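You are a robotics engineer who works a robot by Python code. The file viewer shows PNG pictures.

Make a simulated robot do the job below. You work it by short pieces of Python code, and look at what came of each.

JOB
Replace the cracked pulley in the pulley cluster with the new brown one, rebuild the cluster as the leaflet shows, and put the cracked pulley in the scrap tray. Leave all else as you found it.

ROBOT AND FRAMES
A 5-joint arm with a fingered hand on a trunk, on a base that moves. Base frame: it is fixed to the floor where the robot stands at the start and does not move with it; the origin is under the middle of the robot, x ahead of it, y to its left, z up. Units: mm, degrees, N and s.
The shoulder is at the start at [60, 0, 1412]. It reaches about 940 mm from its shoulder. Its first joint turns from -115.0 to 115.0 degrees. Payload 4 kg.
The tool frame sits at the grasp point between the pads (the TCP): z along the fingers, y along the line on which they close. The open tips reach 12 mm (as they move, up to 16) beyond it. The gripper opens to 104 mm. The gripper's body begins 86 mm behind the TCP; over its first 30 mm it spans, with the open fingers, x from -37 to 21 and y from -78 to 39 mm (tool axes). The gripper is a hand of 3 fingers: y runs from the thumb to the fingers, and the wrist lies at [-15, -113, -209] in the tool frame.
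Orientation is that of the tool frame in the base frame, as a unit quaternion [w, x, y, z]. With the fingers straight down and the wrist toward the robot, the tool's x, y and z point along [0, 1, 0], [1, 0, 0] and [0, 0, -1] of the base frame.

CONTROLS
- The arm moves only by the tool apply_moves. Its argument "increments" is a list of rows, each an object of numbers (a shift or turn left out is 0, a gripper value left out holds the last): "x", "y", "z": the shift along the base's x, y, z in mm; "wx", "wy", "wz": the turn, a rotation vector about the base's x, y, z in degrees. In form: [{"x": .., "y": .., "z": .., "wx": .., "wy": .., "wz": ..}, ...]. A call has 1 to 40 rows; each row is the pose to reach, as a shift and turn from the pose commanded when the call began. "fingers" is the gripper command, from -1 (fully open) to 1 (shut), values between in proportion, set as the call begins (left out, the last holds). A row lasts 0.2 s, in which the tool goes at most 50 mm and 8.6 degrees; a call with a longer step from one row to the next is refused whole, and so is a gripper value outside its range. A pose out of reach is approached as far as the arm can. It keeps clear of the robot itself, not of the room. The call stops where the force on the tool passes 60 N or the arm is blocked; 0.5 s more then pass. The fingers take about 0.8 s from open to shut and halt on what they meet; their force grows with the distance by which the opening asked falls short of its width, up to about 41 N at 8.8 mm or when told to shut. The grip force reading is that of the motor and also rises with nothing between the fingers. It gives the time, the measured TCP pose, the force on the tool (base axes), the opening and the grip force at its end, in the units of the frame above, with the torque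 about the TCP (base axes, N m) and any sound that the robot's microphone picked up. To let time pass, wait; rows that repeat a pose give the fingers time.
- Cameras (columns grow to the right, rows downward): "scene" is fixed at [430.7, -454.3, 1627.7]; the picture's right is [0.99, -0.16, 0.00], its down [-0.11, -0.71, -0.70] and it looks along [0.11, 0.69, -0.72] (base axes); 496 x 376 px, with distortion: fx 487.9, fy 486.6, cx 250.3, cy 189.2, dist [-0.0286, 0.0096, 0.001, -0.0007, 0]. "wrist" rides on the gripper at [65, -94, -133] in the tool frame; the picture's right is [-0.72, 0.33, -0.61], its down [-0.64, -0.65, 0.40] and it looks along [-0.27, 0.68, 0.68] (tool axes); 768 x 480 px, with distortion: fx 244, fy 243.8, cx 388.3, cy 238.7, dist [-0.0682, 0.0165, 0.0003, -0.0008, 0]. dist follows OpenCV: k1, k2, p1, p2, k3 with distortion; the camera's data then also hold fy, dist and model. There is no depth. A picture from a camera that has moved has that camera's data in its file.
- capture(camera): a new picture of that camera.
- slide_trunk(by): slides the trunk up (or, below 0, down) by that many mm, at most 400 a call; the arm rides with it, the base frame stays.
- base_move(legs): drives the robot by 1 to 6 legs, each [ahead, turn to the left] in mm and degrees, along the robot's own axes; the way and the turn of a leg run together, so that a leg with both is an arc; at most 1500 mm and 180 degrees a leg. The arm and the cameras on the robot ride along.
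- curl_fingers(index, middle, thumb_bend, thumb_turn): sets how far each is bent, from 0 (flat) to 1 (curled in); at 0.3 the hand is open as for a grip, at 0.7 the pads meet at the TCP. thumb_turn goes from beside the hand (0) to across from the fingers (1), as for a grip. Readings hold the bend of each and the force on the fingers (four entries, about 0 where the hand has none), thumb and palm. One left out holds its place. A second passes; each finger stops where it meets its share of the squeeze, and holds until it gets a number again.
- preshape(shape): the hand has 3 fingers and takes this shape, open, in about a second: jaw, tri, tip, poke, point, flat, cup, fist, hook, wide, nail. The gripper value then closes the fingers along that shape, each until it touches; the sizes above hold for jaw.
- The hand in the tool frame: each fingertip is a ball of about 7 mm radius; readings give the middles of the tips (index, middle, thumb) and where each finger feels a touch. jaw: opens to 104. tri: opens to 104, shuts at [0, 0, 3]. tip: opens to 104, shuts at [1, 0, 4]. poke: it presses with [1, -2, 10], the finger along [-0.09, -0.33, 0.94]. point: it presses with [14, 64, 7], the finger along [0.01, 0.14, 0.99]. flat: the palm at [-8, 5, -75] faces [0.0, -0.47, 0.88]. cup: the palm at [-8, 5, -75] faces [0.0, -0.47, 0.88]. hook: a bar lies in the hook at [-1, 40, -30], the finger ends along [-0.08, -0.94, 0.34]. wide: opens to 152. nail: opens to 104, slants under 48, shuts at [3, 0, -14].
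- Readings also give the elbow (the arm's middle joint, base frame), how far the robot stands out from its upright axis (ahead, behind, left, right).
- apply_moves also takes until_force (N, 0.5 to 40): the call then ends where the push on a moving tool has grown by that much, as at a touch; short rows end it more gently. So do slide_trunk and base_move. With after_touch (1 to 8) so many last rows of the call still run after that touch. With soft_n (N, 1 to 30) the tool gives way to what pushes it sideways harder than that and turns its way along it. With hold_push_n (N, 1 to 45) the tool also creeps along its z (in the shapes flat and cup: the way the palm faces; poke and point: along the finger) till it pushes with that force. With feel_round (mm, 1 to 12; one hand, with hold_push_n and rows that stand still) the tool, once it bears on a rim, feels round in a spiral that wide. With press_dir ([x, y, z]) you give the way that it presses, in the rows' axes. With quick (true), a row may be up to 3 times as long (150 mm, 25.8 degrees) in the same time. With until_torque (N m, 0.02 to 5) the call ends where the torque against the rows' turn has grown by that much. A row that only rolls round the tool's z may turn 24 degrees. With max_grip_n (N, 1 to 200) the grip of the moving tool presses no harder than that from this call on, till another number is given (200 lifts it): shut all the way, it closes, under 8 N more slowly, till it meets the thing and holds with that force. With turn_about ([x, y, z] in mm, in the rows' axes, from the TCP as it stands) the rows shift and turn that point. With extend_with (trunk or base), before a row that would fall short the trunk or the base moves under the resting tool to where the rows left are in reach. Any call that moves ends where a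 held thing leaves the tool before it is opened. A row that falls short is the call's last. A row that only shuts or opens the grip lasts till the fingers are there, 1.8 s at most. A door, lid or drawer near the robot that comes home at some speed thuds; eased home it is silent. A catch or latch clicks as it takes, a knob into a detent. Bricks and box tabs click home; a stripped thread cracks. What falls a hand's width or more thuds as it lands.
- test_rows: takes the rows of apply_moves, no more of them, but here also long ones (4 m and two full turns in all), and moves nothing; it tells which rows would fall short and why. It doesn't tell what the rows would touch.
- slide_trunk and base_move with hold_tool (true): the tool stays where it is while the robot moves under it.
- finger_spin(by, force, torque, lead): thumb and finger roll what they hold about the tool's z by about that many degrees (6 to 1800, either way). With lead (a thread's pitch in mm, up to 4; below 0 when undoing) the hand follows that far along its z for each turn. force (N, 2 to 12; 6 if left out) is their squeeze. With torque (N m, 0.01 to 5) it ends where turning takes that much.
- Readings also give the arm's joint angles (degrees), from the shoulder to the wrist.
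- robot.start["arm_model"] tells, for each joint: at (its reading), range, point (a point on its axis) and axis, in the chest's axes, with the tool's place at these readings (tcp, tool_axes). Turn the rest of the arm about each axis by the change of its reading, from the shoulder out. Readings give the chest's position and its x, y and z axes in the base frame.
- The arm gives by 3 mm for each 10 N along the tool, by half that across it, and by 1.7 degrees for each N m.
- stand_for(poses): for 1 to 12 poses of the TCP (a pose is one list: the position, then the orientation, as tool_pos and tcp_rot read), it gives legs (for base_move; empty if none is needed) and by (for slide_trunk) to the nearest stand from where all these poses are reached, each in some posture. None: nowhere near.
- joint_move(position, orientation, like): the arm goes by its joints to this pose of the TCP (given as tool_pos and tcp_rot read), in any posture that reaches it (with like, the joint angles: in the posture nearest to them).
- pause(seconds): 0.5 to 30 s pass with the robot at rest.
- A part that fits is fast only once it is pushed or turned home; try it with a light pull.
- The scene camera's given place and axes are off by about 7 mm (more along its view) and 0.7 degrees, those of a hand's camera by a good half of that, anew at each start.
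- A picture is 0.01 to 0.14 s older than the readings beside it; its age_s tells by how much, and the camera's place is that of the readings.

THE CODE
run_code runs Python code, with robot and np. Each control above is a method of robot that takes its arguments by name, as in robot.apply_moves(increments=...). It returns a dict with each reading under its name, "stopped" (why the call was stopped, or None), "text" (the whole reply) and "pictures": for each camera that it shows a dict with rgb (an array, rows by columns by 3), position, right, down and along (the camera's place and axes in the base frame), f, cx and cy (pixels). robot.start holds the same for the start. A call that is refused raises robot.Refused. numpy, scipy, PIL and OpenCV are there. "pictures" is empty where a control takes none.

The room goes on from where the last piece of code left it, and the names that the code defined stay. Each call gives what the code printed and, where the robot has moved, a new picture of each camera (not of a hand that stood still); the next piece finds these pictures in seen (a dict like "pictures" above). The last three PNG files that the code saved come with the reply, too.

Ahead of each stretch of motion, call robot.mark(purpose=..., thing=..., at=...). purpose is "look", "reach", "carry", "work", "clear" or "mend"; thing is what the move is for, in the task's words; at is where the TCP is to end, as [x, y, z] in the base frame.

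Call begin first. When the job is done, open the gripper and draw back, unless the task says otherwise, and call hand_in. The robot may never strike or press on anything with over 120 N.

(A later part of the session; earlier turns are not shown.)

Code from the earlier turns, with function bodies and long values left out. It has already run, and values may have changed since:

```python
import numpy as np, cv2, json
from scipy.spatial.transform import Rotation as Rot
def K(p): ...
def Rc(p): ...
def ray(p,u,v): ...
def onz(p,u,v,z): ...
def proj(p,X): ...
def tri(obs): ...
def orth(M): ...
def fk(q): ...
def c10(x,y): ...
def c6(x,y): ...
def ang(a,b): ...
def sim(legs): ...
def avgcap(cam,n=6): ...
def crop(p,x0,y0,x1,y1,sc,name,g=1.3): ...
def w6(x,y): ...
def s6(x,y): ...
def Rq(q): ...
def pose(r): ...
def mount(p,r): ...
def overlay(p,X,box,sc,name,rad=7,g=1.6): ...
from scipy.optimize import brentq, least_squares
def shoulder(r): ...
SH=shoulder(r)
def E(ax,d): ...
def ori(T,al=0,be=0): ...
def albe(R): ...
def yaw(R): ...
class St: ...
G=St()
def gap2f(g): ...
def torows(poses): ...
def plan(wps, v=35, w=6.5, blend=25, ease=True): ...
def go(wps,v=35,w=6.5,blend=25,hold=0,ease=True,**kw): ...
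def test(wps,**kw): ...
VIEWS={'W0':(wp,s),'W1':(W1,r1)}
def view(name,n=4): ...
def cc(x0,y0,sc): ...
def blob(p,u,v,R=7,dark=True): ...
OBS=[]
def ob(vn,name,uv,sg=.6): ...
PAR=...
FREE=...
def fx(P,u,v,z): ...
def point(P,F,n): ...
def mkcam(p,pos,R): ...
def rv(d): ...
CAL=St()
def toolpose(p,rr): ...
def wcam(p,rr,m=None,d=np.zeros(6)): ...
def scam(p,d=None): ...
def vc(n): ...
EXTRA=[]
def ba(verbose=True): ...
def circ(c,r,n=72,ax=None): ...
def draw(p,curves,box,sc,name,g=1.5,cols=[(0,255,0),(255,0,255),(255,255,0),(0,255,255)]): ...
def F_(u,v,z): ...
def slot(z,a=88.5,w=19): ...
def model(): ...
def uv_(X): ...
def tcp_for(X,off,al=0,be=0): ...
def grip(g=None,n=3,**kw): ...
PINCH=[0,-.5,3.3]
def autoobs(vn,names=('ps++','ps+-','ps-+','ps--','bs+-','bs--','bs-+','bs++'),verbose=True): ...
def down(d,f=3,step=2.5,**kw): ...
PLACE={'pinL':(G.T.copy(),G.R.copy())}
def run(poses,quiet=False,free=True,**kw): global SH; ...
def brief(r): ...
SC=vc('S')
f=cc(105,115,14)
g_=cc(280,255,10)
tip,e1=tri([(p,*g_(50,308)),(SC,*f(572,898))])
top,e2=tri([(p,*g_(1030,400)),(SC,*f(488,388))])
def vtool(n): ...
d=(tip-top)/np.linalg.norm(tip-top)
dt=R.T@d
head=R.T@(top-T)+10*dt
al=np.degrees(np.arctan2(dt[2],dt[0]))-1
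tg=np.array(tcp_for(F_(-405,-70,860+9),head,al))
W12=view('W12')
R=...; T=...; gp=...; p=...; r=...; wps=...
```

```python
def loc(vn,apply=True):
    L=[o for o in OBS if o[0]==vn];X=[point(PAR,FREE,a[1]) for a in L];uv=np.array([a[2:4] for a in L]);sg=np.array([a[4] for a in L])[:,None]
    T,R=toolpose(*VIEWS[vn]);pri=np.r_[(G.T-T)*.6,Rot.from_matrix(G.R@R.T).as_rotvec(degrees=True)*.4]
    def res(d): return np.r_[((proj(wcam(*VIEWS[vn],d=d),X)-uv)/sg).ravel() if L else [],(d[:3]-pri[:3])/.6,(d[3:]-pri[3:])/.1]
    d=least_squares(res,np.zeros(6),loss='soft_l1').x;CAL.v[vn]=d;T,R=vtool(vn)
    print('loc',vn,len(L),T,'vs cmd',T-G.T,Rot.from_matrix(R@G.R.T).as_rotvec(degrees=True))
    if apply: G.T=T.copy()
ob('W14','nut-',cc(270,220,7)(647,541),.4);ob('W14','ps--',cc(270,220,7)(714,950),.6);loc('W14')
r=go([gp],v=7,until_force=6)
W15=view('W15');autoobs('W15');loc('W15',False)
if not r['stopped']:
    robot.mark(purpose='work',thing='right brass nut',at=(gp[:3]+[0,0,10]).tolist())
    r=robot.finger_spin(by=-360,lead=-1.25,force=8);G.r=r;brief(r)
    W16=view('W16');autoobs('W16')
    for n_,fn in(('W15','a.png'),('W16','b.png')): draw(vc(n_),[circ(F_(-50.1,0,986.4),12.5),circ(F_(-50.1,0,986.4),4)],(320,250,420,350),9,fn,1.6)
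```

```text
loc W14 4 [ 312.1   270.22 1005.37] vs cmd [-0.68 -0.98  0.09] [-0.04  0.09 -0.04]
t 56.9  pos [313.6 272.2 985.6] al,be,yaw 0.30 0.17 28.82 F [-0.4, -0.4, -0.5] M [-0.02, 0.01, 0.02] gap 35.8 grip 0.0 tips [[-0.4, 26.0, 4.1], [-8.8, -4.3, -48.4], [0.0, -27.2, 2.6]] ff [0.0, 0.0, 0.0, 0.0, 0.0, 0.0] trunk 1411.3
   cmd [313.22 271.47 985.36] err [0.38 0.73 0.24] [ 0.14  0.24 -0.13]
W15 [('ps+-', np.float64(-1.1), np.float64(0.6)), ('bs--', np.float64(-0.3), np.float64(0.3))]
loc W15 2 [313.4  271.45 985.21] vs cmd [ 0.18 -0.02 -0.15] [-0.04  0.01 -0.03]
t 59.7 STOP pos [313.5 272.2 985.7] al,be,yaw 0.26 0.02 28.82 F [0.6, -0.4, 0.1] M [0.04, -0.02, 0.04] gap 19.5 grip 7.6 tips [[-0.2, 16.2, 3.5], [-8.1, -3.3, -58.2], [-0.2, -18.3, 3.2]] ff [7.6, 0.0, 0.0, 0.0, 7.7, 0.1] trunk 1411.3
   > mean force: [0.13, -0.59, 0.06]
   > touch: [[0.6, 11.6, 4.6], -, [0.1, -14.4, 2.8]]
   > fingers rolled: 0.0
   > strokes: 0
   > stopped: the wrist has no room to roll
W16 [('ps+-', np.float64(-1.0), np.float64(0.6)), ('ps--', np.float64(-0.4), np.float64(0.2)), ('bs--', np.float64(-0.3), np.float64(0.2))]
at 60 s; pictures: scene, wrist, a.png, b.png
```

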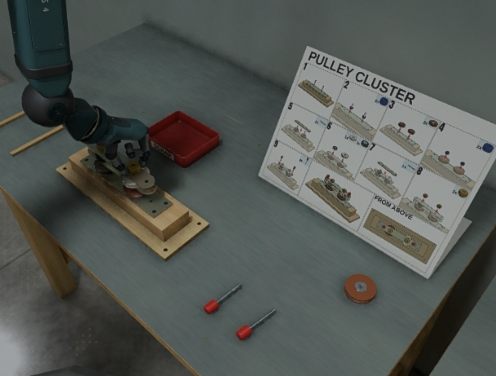

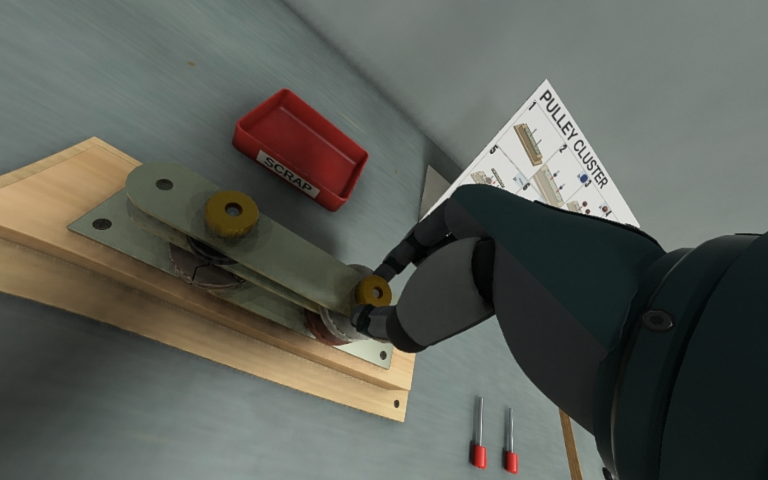

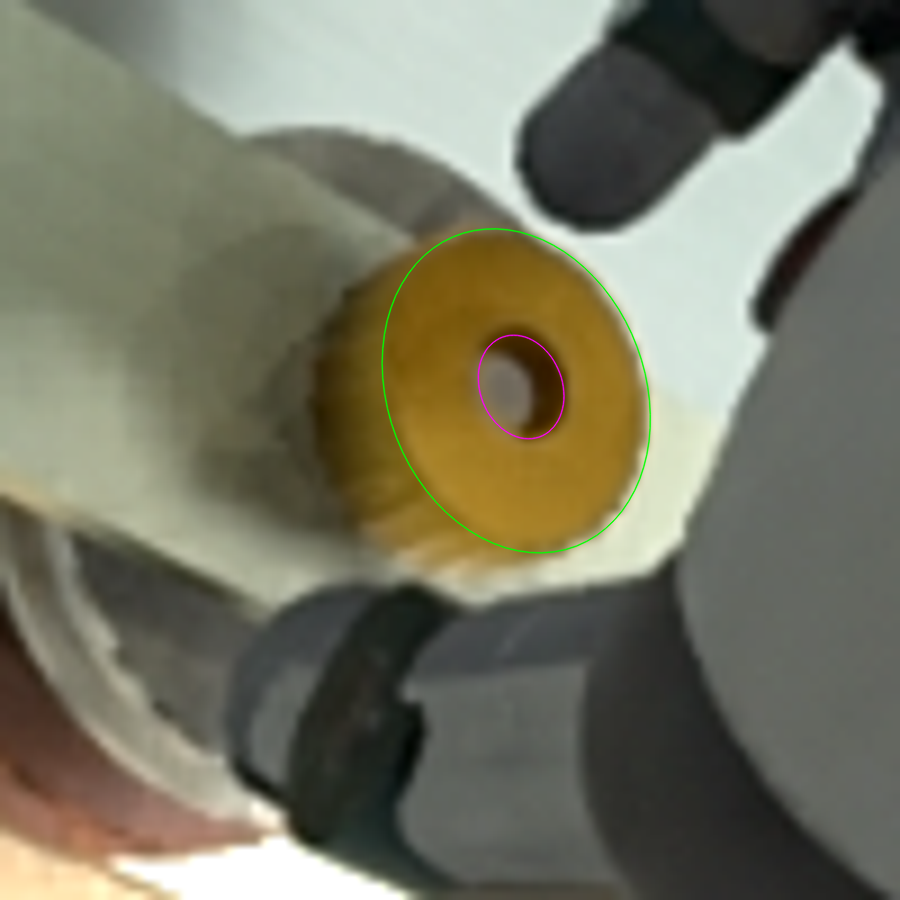

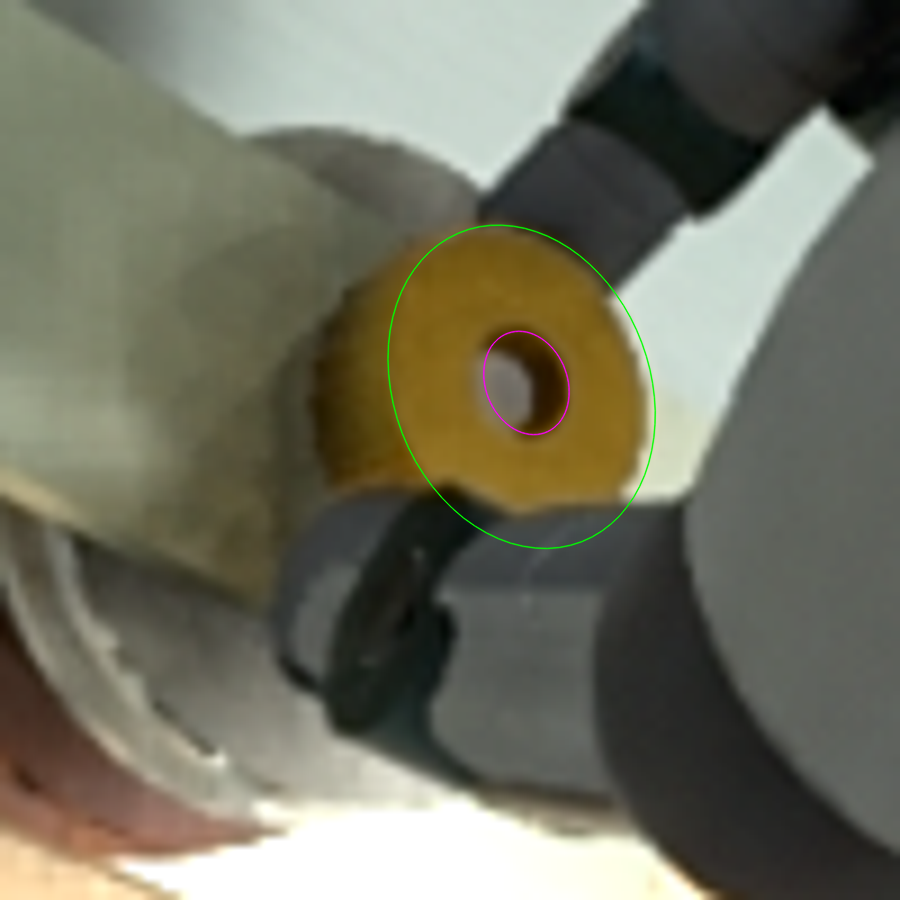

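```python
r=grip(n=1,max_grip_n=25)
r=go([gp+[0,0,20,0,0]],v=2.5,until_force=14,free=False,ease=False)
W17=view('W17');autoobs('W17')
draw(vc('W17'),[circ(F_(-50.1,0,986.4),12.5),circ(F_(-50.1,0,986.4),4)],(300,240,420,360),9,'a.png',1.6)
```

```text
t 60.4  pos [313.3 271.9 985.4] al,be,yaw 0.26 0.02 28.82 F [-1.2, -0.3, 0.2] M [0.01, 0.02, 0.01] gap 19.5 grip 24.9 tips [[-0.2, 16.2, 3.5], [-8.1, -3.3, -58.2], [1.0, -17.6, 3.4]] ff [23.0, 0.0, 0.1, 0.1, 23.9, 0.0] trunk 1411.3
   > mean force: [0.04, -0.62, 0.09]
   > touch: [[-0.4, 11.7, 4.0], -, [1.1, -13.1, 3.0]]
   cmd [313.22 271.47 985.36] err [0.08 0.43 0.04] [ 0.18  0.08 -0.13]
t 62.1 STOP pos [314.2 271.6 999.3] al,be,yaw 0.16 -0.04 28.82 F [0.8, -0.7, 2.8] M [0.0, 0.01, 0.04] gap 1.9 grip 0.7 tips [[0.7, 5.7, 4.5], [-9.0, -3.6, -46.8], [-0.6, -7.6, 2.8]] ff [1.1, 0.0, 0.0, 0.0, 1.9, 0.1] trunk 1411.4
   > touch: [[4.7, 6.6, 10.8], -, [3.3, -11.0, 11.1]]
   > stopped in row 7: the held thing left the tool; the commanded pose is now the measured one
   cmd [314.2 271.6 999.3] err [0. 0. 0.] [0. 0. 0.]
W17 [('ps+-', np.float64(-2.0), np.float64(-0.2)), ('ps--', np.float64(-0.8), np.float64(0.2)), ('bs--', np.float64(-0.6), np.float64(0.3))]
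at 62 s; pictures: scene, wrist, a.png
```

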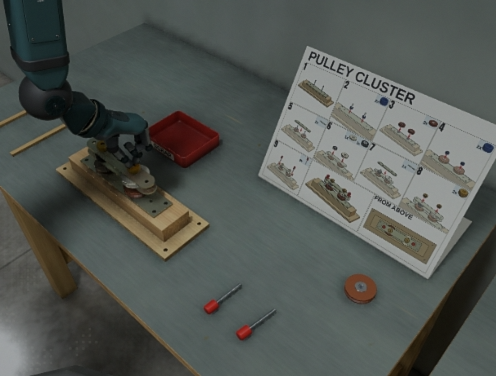

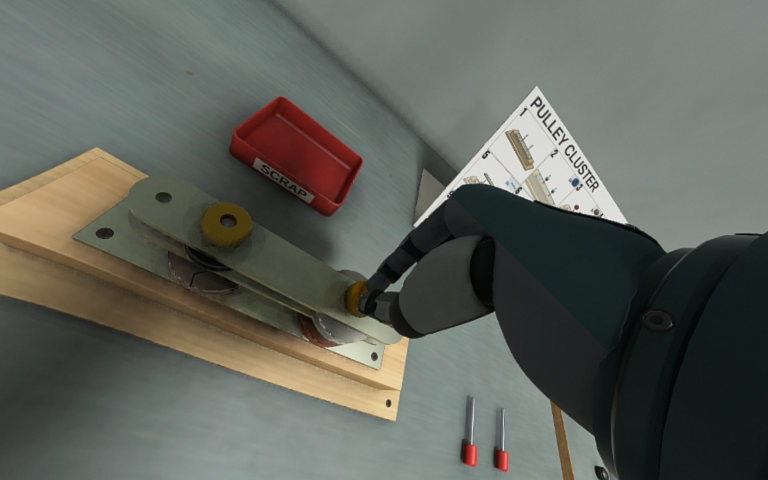

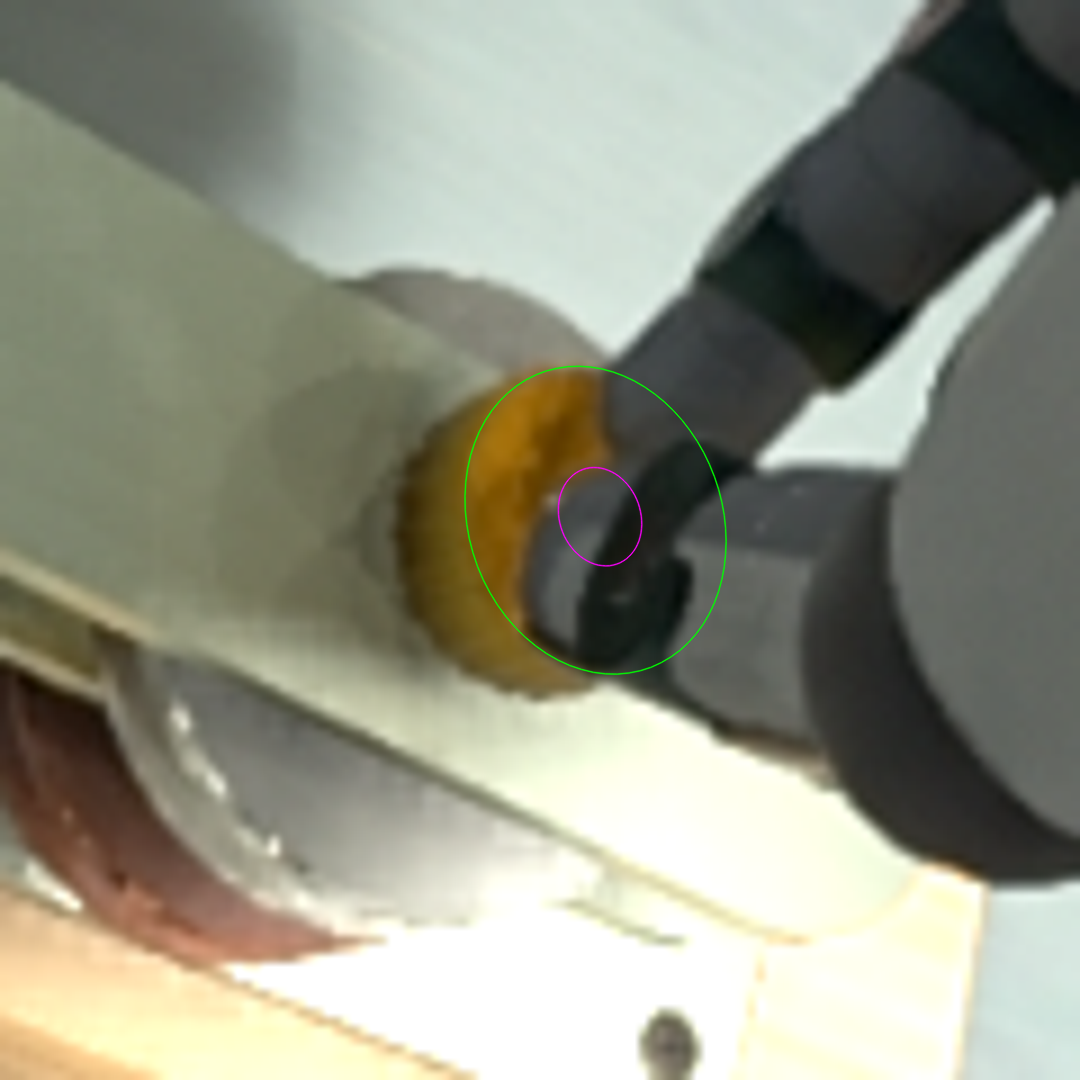

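```python
W13=VIEWS['W13'][0]
crop(W12,20,85,160,200,9,'a.png',1.0)
crop(VIEWS['W9'][0],345,330,500,450,8,'b.png',1.0)
crop(VIEWS['W10'][0],325,30,410,270,5,'c.png',2.0)
```

```text
at 62 s; pictures: a.png, b.png, c.png
```

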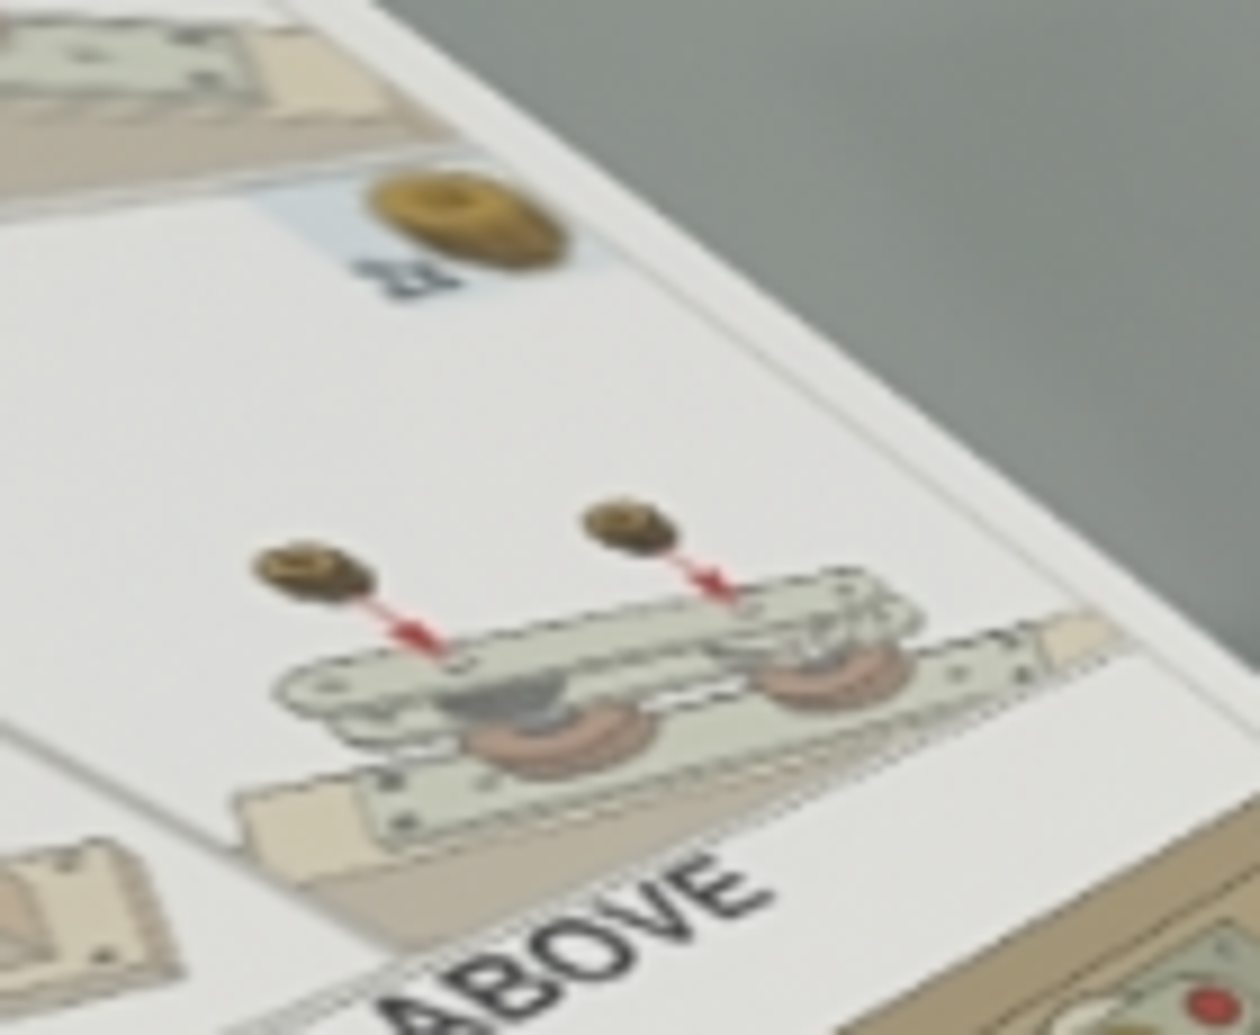

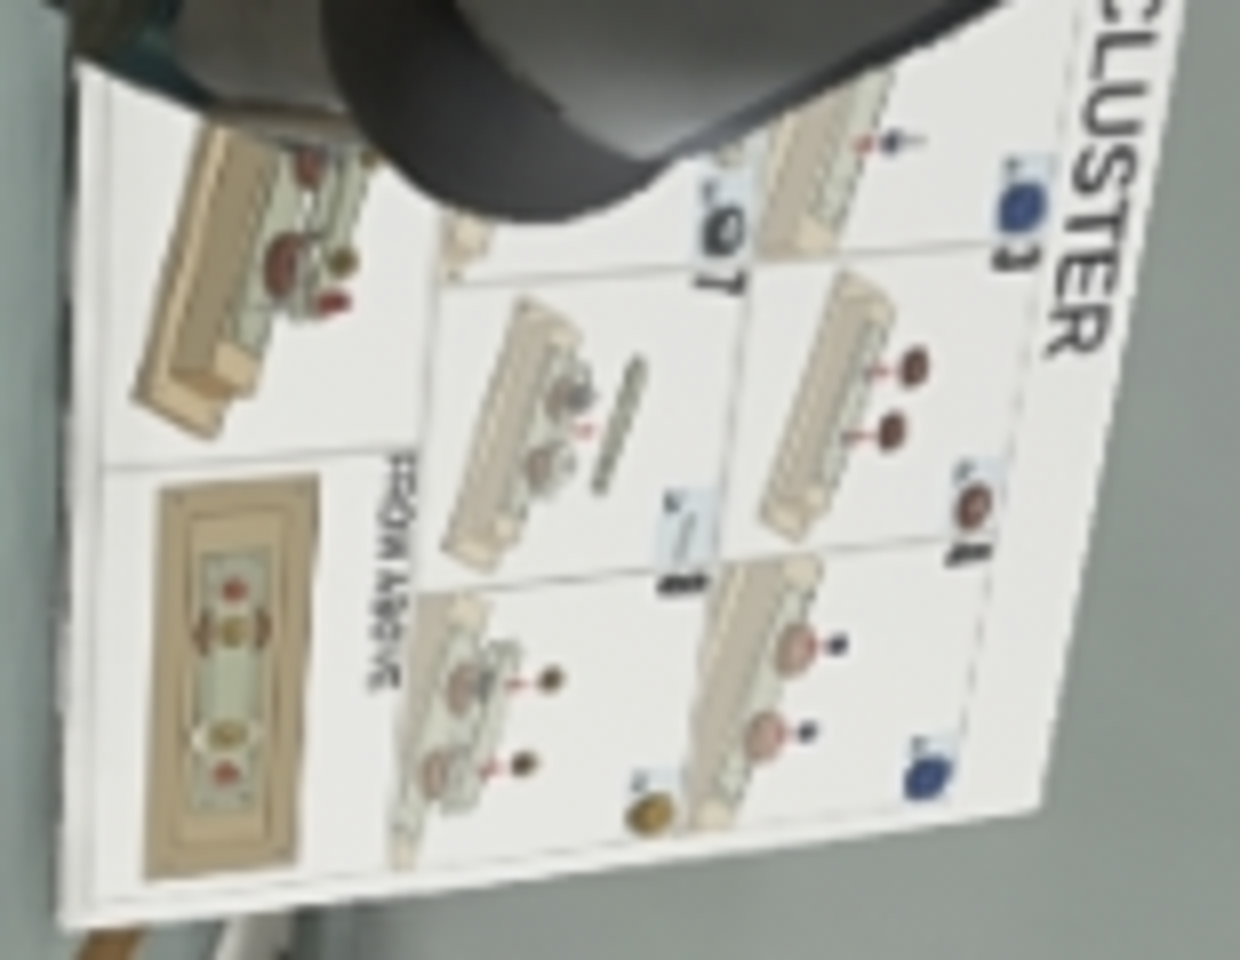

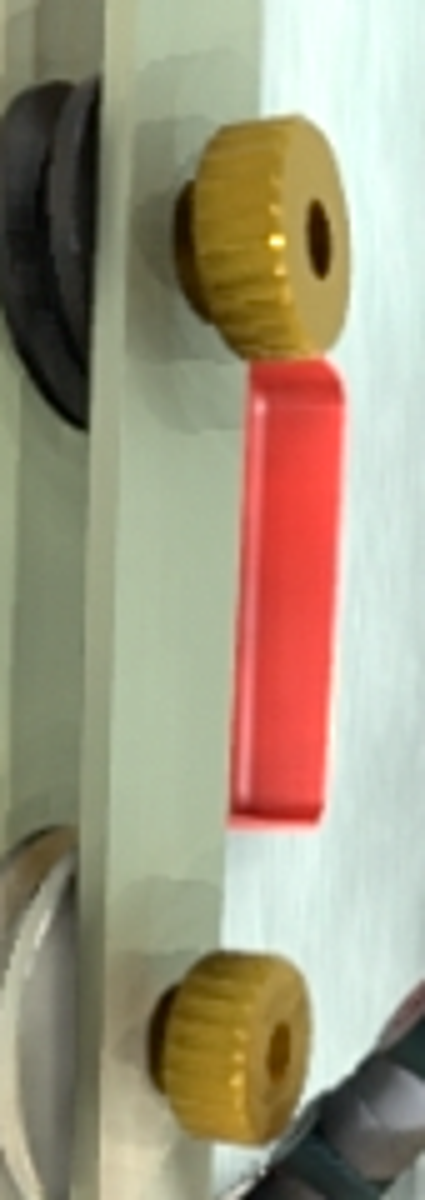

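```python
robot.mark(purpose='mend',thing='right brass nut',at=[313,271,982])
JAW=[-1.8,-.5,3.3]
r=robot.preshape(shape='jaw');G.r=r;brief(r)
gj=np.array(tcp_for(F_(-50.1,0,979.3),JAW,0))
r=go([gj],v=6,until_force=5,fingers=gap2f(44))
r=grip(n=1,max_grip_n=40)
W18=view('W18');autoobs('W18');loc('W18',False)
draw(vc('W18'),[circ(F_(-50.1,0,986.4),12.5),circ(F_(-50.1,0,986.4),4)],(300,240,420,360),9,'a.png',1.6)
```

```text
t 63.0  pos [314.5 272.4 998.2] al,be,yaw 0.16 -0.04 28.82 F [0.7, -0.1, 0.2] M [-0.01, 0.0, -0.02] gap 95.8 grip 0.0 tips [[5.3, 54.9, 4.5], [-10.9, 51.3, 3.9], [-0.9, -56.6, 1.5]] ff [0.0, 0.0, 0.0, 0.0, 0.1, 0.0] trunk 1411.3
t 64.6  pos [312.9 271.8 982. ] al,be,yaw -0.00 0.00 29.23 F [-1.0, -0.1, -0.1] M [-0.02, 0.01, 0.0] gap 43.0 grip 0.1 tips [[6.0, 28.0, 3.8], [-11.4, 27.1, 3.9], [-0.2, -27.0, 2.6]] ff [0.0, 0.0, 0.0, 0.0, 0.0, 0.1] trunk 1411.3
   cmd [312.38 272.65 982.48] err [ 0.52 -0.85 -0.48] [ 0.    0.   -0.01]
t 66.5  pos [311.3 272.6 980.8] al,be,yaw -0.00 0.00 29.23 F [-4.0, 0.5, -0.6] M [0.02, 0.0, 0.0] gap 18.3 grip 37.7 tips [[6.4, 15.0, 4.4], [-11.2, 15.6, 3.2], [0.1, -17.4, 1.9]] ff [17.4, 7.0, 0.0, 0.0, 24.7, 0.0] trunk 1411.3
   > mean force: [-0.52, 0.2, 0.29]
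   > touch: [[3.6, 13.0, 6.2], [-8.2, 11.4, 2.8], [0.4, -11.8, 1.8]]
   cmd [312.38 272.65 982.48] err [-1.08 -0.05 -1.68] [ 0.    0.   -0.01]
W18 [('ps+-', np.float64(1.0), np.float64(0.6)), ('ps--', np.float64(-0.1), np.float64(0.3)), ('bs--', np.float64(-0.1), np.float64(0.3))]
loc W18 3 [311.48 272.11 981.46] vs cmd [-0.9  -0.53 -1.02] [-0.02  0.03  0.04]
at 66 s; pictures: scene, wrist, a.png
```

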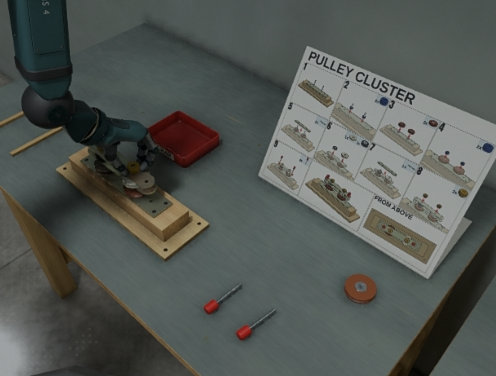

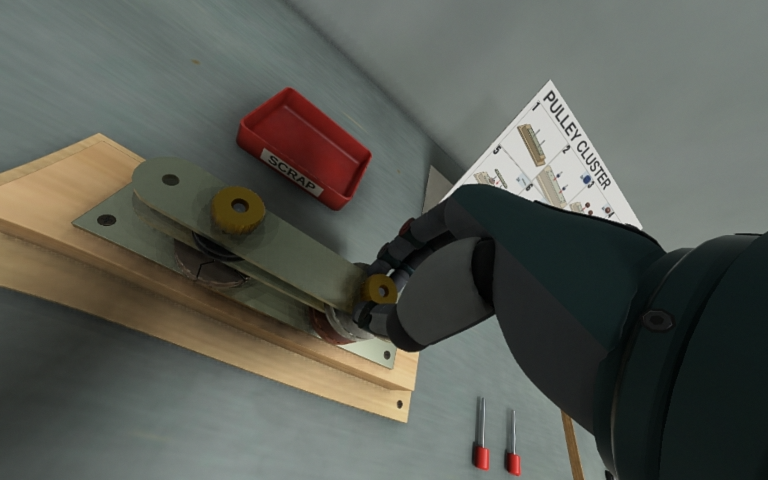

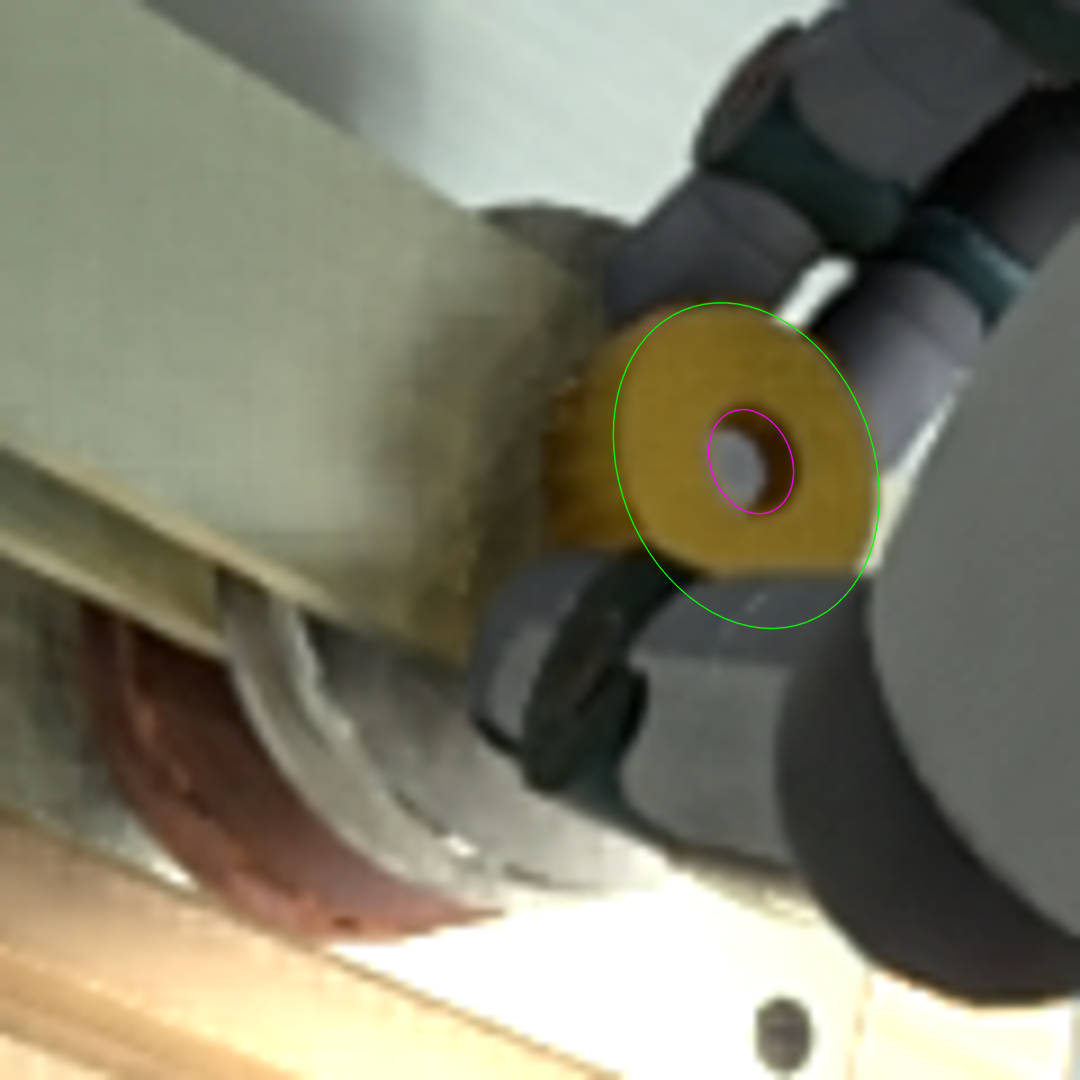

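```python
def up(d,f=None,step=2.5,hold=0,**kw):
    n=int(np.ceil(abs(d)/step));al,be=albe(G.R)
    ps=[(G.T+[0,0,d*(i+1)/n],G.R.copy()) for i in range(n)];ps+=[ps[-1]]*hold
    if f: kw['until_force']=f
    return run(ps,free=False,**kw)
robot.mark(purpose='work',thing='right brass nut',at=[312,272,989])
r=up(6,20,1.5,hold=2)
W19=view('W19');autoobs('W19');loc('W19',False)
draw(vc('W19'),[circ(F_(-50.1,0,986.4),12.5),circ(F_(-50.1,0,986.4),4)],(300,240,420,360),9,'a.png',1.6)
```

```text
t 67.8  pos [312.1 272.4 982. ] al,be,yaw 0.04 0.16 29.17 F [-3.8, -1.5, -12.8] M [0.05, -0.08, -0.01] gap 15.8 grip 39.6 tips [[6.4, 15.0, 4.4], [-12.1, 14.2, 2.5], [-0.2, -15.7, 2.1]] ff [22.2, 8.1, 0.1, 0.0, 33.9, 0.0] trunk 1411.3
   > mean force: [-3.64, -0.97, -12.41]
   > touch: [[4.7, 12.2, 6.6], [-9.2, 11.7, 2.1], [-0.5, -11.7, 2.1]]
   cmd [312.1 272.4 982. ] err [0. 0. 0.] [0. 0. 0.]
W19 [('ps+-', np.float64(1.0), np.float64(0.2)), ('ps--', np.float64(-0.3), np.float64(0.1)), ('bs--', np.float64(-0.3), np.float64(0.1))]
loc W19 3 [310.98 271.98 982.55] vs cmd [-1.12 -0.42  0.55] [0.   0.04 0.1 ]
at 68 s; pictures: scene, wrist, a.png
```

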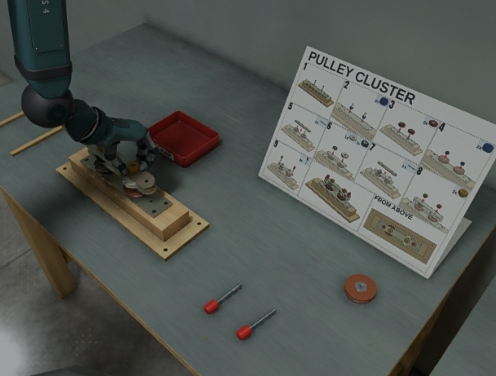

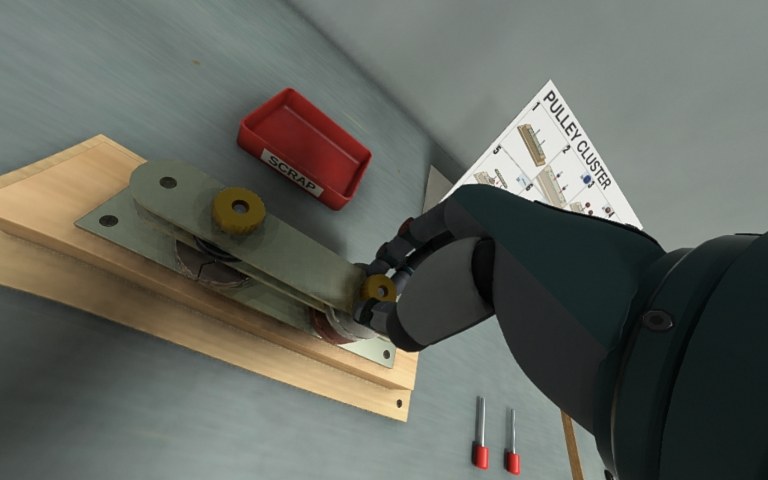

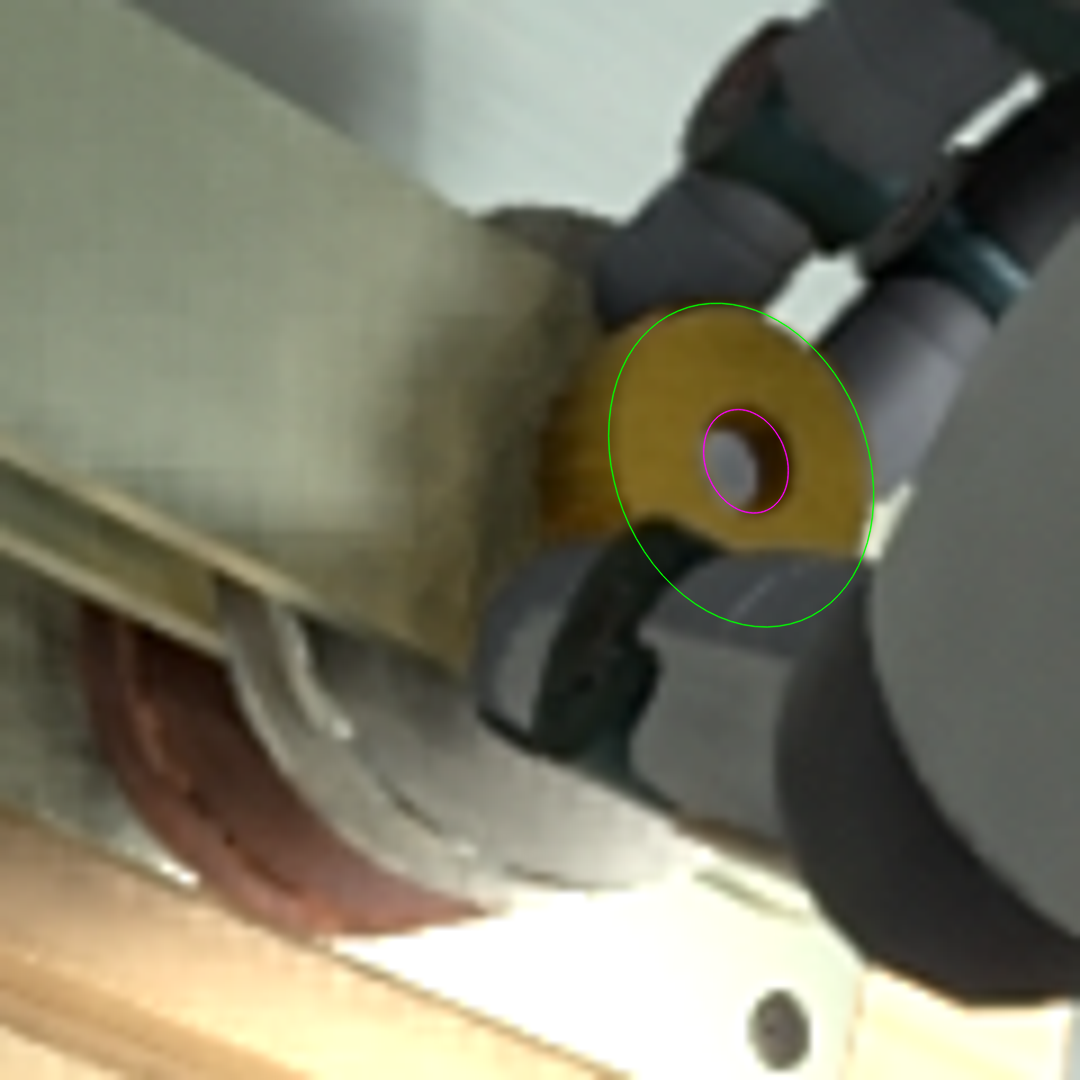

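```python
G.T,G.R=G.log[-1][0].copy(),G.log[-1][1].copy()
_run=run
def run(poses,quiet=False,free=True,**kw):
    r=_run(poses,quiet,free,**kw)
    if not free and not r['stopped'] and 'hold_push_n' not in kw and 'soft_n' not in kw and 'short' not in r['text']: G.T,G.R=poses[-1][0].copy(),poses[-1][1].copy()
    return r
r=up(6,14,1.5,hold=2)
W20=view('W20');autoobs('W20');loc('W20',False)
draw(vc('W20'),[circ(F_(-50.1,0,986.4),12.5),circ(F_(-50.1,0,986.4),4)],(300,240,420,360),9,'a.png',1.6)
```

```text
t 69.2  pos [311.2 273.1 986.2] al,be,yaw 0.08 0.31 29.33 F [-3.6, 0.7, -18.9] M [0.05, -0.02, 0.02] gap 10.4 grip 39.8 tips [[5.6, 12.3, 4.0], [-12.7, 12.9, 3.0], [0.5, -13.7, 1.3]] ff [23.1, 10.8, 0.1, 0.0, 33.9, 0.0] trunk 1411.6
   > mean force: [-3.47, 0.7, -19.27]
   > touch: [[5.8, 10.8, 4.5], [-10.4, 10.6, 3.2], [1.3, -10.7, 2.0]]
   cmd [311.2 273.1 986.2] err [0. 0. 0.] [0. 0. 0.]
W20 [('ps+-', np.float64(-0.9), np.float64(0.1)), ('ps--', np.float64(-0.4), np.float64(0.3)), ('bs--', np.float64(-0.4), np.float64(0.4))]
loc W20 3 [310.48 272.16 986.27] vs cmd [-1.9  -0.48 -8.21] [-0.11  0.22  0.09]
at 69 s; pictures: scene, wrist, a.png
```

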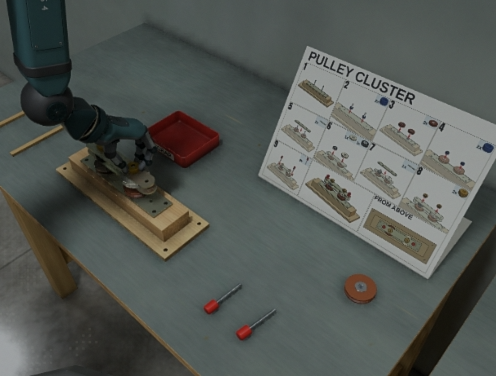

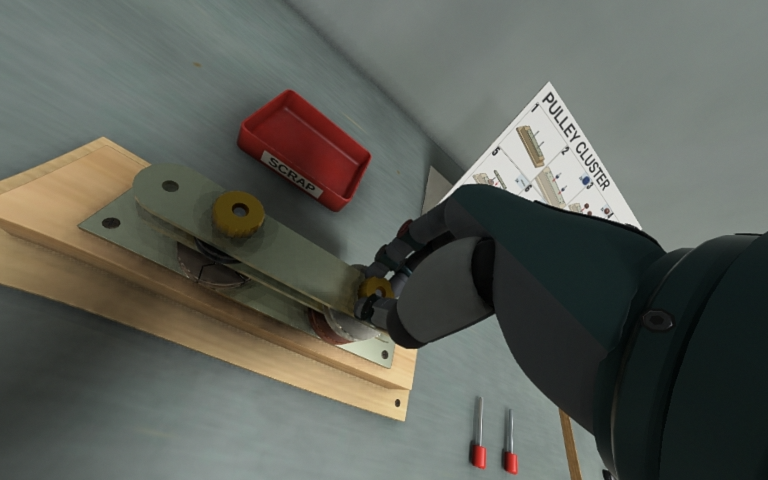

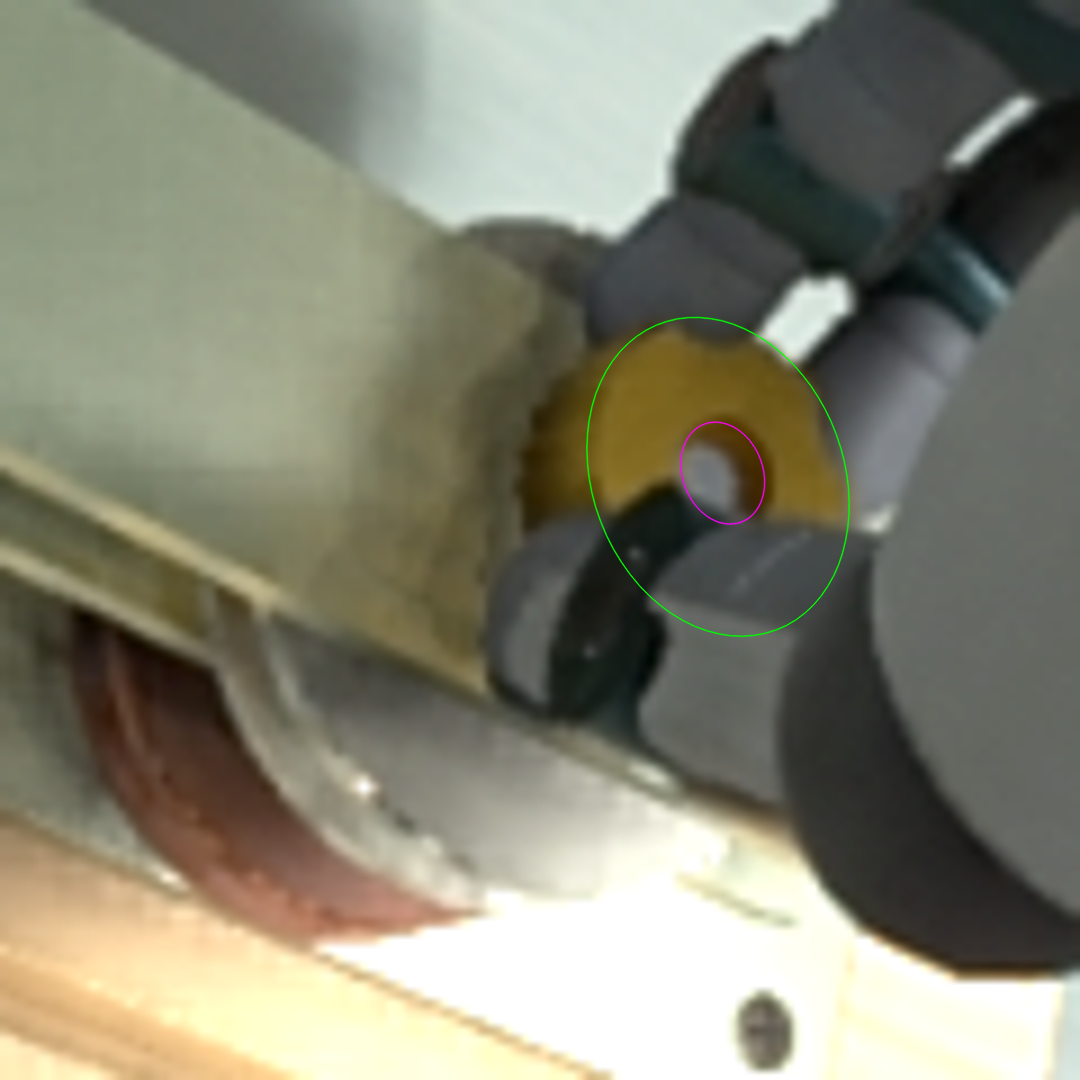

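```python
robot.mark(purpose='reach',thing='right brass nut',at=[313,271,985])
r=up(-8,step=4,fingers=gap2f(44))
r=robot.preshape(shape='tip');G.r=r;brief(r)
NUT={'R':F_(-50.1,0,0),'L':F_(50.1,0,0)}
def nutpose(k,z,al): return np.array(tcp_for(NUT[k]+[0,0,z],PINCH,al))
print([round(yaw(ori(nutpose('R',982,a)[:3],a)),1) for a in(-40,-20,0,20,40)])
print(test([nutpose('R',982,38)]))
r=go([nutpose('R',982,38)],w=7.5,fingers=gap2f(36))
W21=view('W21');autoobs('W21');loc('W21',False);p=vc('W21')
T,R=vtool('W21');tp=np.array(G.r['fingertips'])@R.T+T
draw(p,[circ(F_(-50.1,0,986.4),12.5),circ(F_(-50.1,0,986.4),4)]+[circ(x,7,ax=x-p['position']) for x in tp],(300,240,420,360),9,'a.png',1.6)
```

```text
t 70.1  pos [314.3 272.3 985.5] al,be,yaw -0.10 -0.06 29.23 F [-0.3, -0.1, -0.6] M [-0.02, 0.0, 0.0] gap 38.2 grip 0.2 tips [[6.0, 26.8, 4.1], [-12.6, 25.7, 3.4], [-0.3, -27.6, 2.4]] ff [0.1, 0.0, 0.0, 0.0, 0.1, 0.0] trunk 1412.0
   cmd [312.38 272.65 986.48] err [ 1.92 -0.35 -0.98] [-0.06 -0.1  -0.01]
t 71.0  pos [312.8 272.3 984.7] al,be,yaw -0.10 -0.06 29.23 F [0.3, 0.3, 0.3] M [-0.02, -0.01, 0.02] gap 90.1 grip 0.0 tips [[-0.5, 57.5, 2.7], [-9.0, -4.1, -44.4], [1.0, -59.0, 1.2]] ff [0.1, 0.1, 0.0, 0.1, 0.1, 0.0] trunk 1411.8
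[np.float64(74.8), np.float64(56.6), np.float64(29.0), np.float64(2.0), np.float64(-15.0)]
every row is in reach
fingertips at the last pose, as now bent (base frame): [[369.0, 257.0, 982.0], [301.0, 236.0, 1013.0], [256.0, 284.0, 983.0]]
t 73.4  pos [312.9 268.6 983.2] al,be,yaw 37.90 0.25 -13.75 F [-0.1, 0.4, -0.8] M [0.02, -0.02, -0.01] gap 33.4 grip 0.1 tips [[0.2, 25.0, 3.8], [-8.7, -3.9, -47.4], [0.1, -25.8, 3.2]] ff [0.1, 0.1, 0.0, 0.0, 0.0, 0.0] trunk 1411.8
   cmd [312.73 268.88 984.32] err [ 0.17 -0.28 -1.12] [-0.03  0.22  0.01]
W21 []
loc W21 0 [312.77 268.78 983.9 ] vs cmd [ 0.04 -0.1  -0.42] [-0.07  0.14 -0.02]
at 73 s; pictures: scene, wrist, a.png
```

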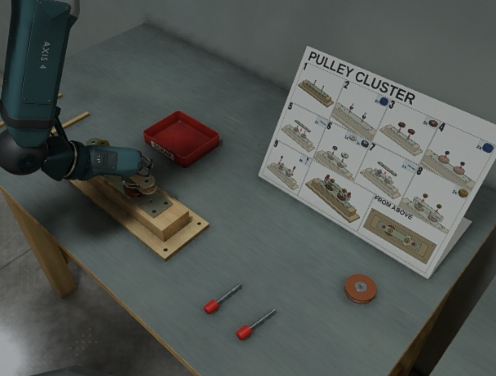

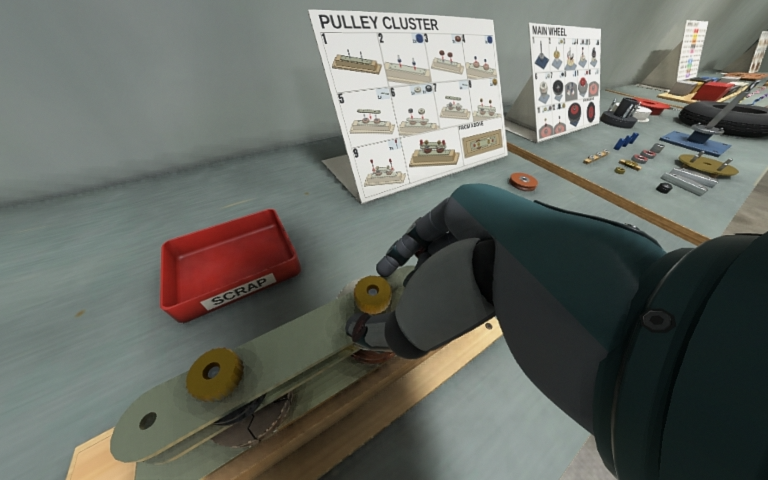

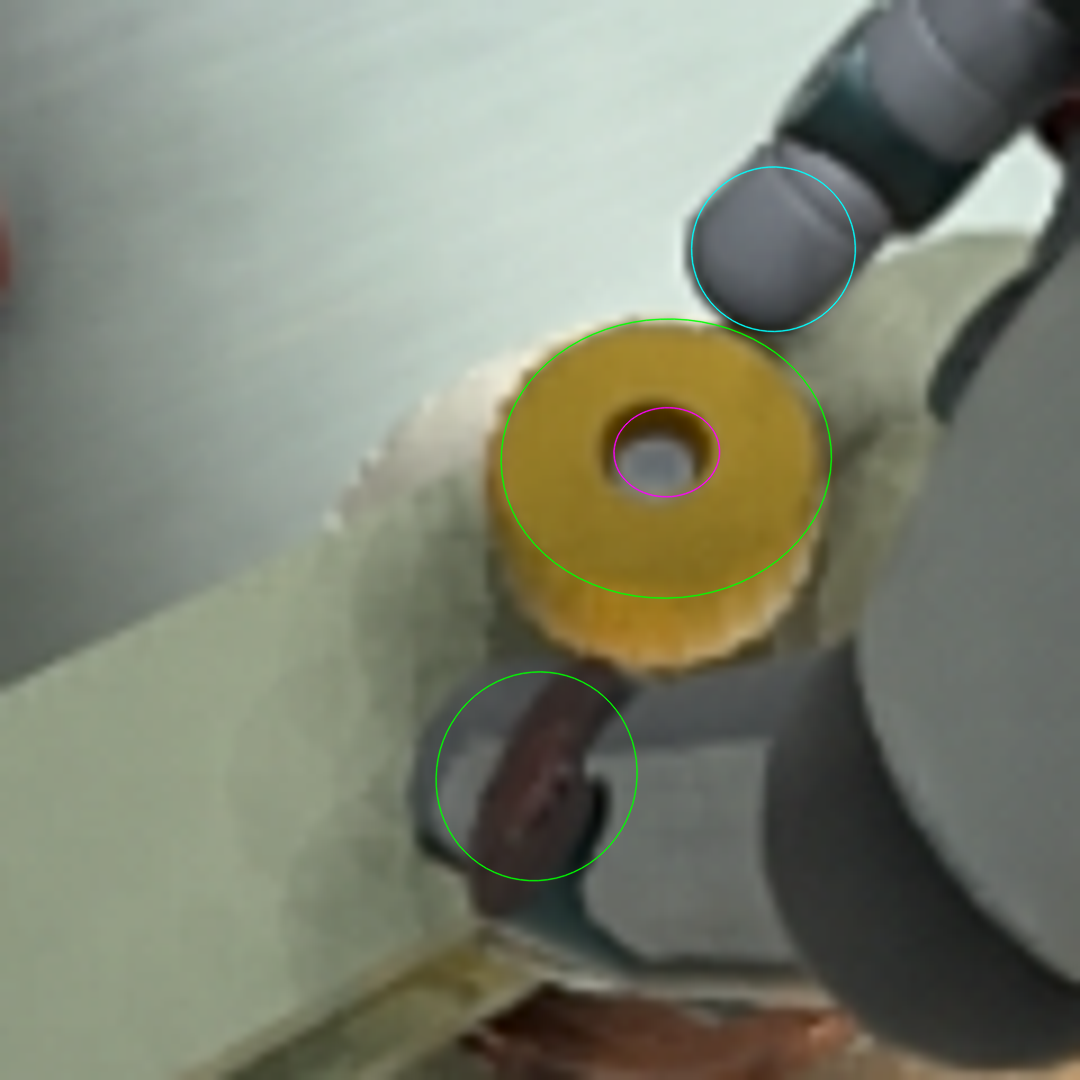

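```python
def sweep_poses(k,z0,z1,a0,a1,w=7.,off=None):
    off=PINCH if off is None else off
    al=np.linspace(a0,a1,41);P=[tcp_for(NUT[k]+[0,0,z0+(z1-z0)*i/40],off,a) for i,a in enumerate(al)];Rs=[ori(p[:3],p[3]) for p in P]
    S_=np.r_[0,np.cumsum([np.degrees(Rot.from_matrix(b@a.T).magnitude()) for a,b in zip(Rs[:-1],Rs[1:])])];N=max(1,int(np.ceil(S_[-1]/w)))
    out=[]
    for j in range(1,N+1):
        u=np.interp(S_[-1]*j/N,S_,np.linspace(0,1,41));p=tcp_for(NUT[k]+[0,0,z0+(z1-z0)*u],off,a0+(a1-a0)*u);out.append((np.array(p[:3]),ori(p[:3],p[3])))
    return out
robot.mark(purpose='work',thing='right brass nut',at=nutpose('R',982,-38)[:3].tolist())
r=grip(n=1,max_grip_n=22)
Wa=view('W22')
ps=sweep_poses('R',982,982,38,18,5);r=run(ps,free=False,until_torque=.6)
Wb=view('W23')
crop(Wa,320,250,420,350,9,'a.png',1.4);crop(Wb,320,250,420,350,9,'b.png',1.4)
```

```text
t 74.7  pos [312.8 268.9 982.8] al,be,yaw 37.88 0.22 -13.66 F [0.4, -0.6, -0.9] M [0.04, 0.03, -0.01] gap 17.5 grip 21.9 tips [[0.9, 14.6, 3.9], [-8.0, -2.8, -52.2], [-0.1, -18.5, 2.6]] ff [20.7, 0.0, 0.1, 0.0, 20.5, 0.0] trunk 1411.8
   > mean force: [0.38, 0.06, 0.41]
   > touch: [[0.4, 12.5, 4.4], -, [0.1, -14.1, 2.9]]
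   cmd [312.73 268.88 984.32] err [ 0.07  0.02 -1.52] [-0.06  0.19  0.09]
t 77.2  pos [313.4 270.  982.1] al,be,yaw 18.08 -0.19 4.32 F [1.3, -2.2, 0.0] M [0.0, -0.07, -0.21] gap 15.9 grip 21.8 tips [[0.9, 14.6, 3.9], [-8.4, -2.8, -58.9], [3.6, -18.9, 3.7]] ff [23.3, 0.1, 0.0, 0.0, 21.6, 0.0] trunk 1411.8
   > touch: [[1.3, 11.0, 3.9], -, [2.1, -14.6, 2.5]]
   cmd [313.26 270.06 985.14] err [ 0.14 -0.06 -3.04] [ 0.09 -0.19 -0.02]
at 77 s; pictures: scene, wrist, a.png, b.png
```

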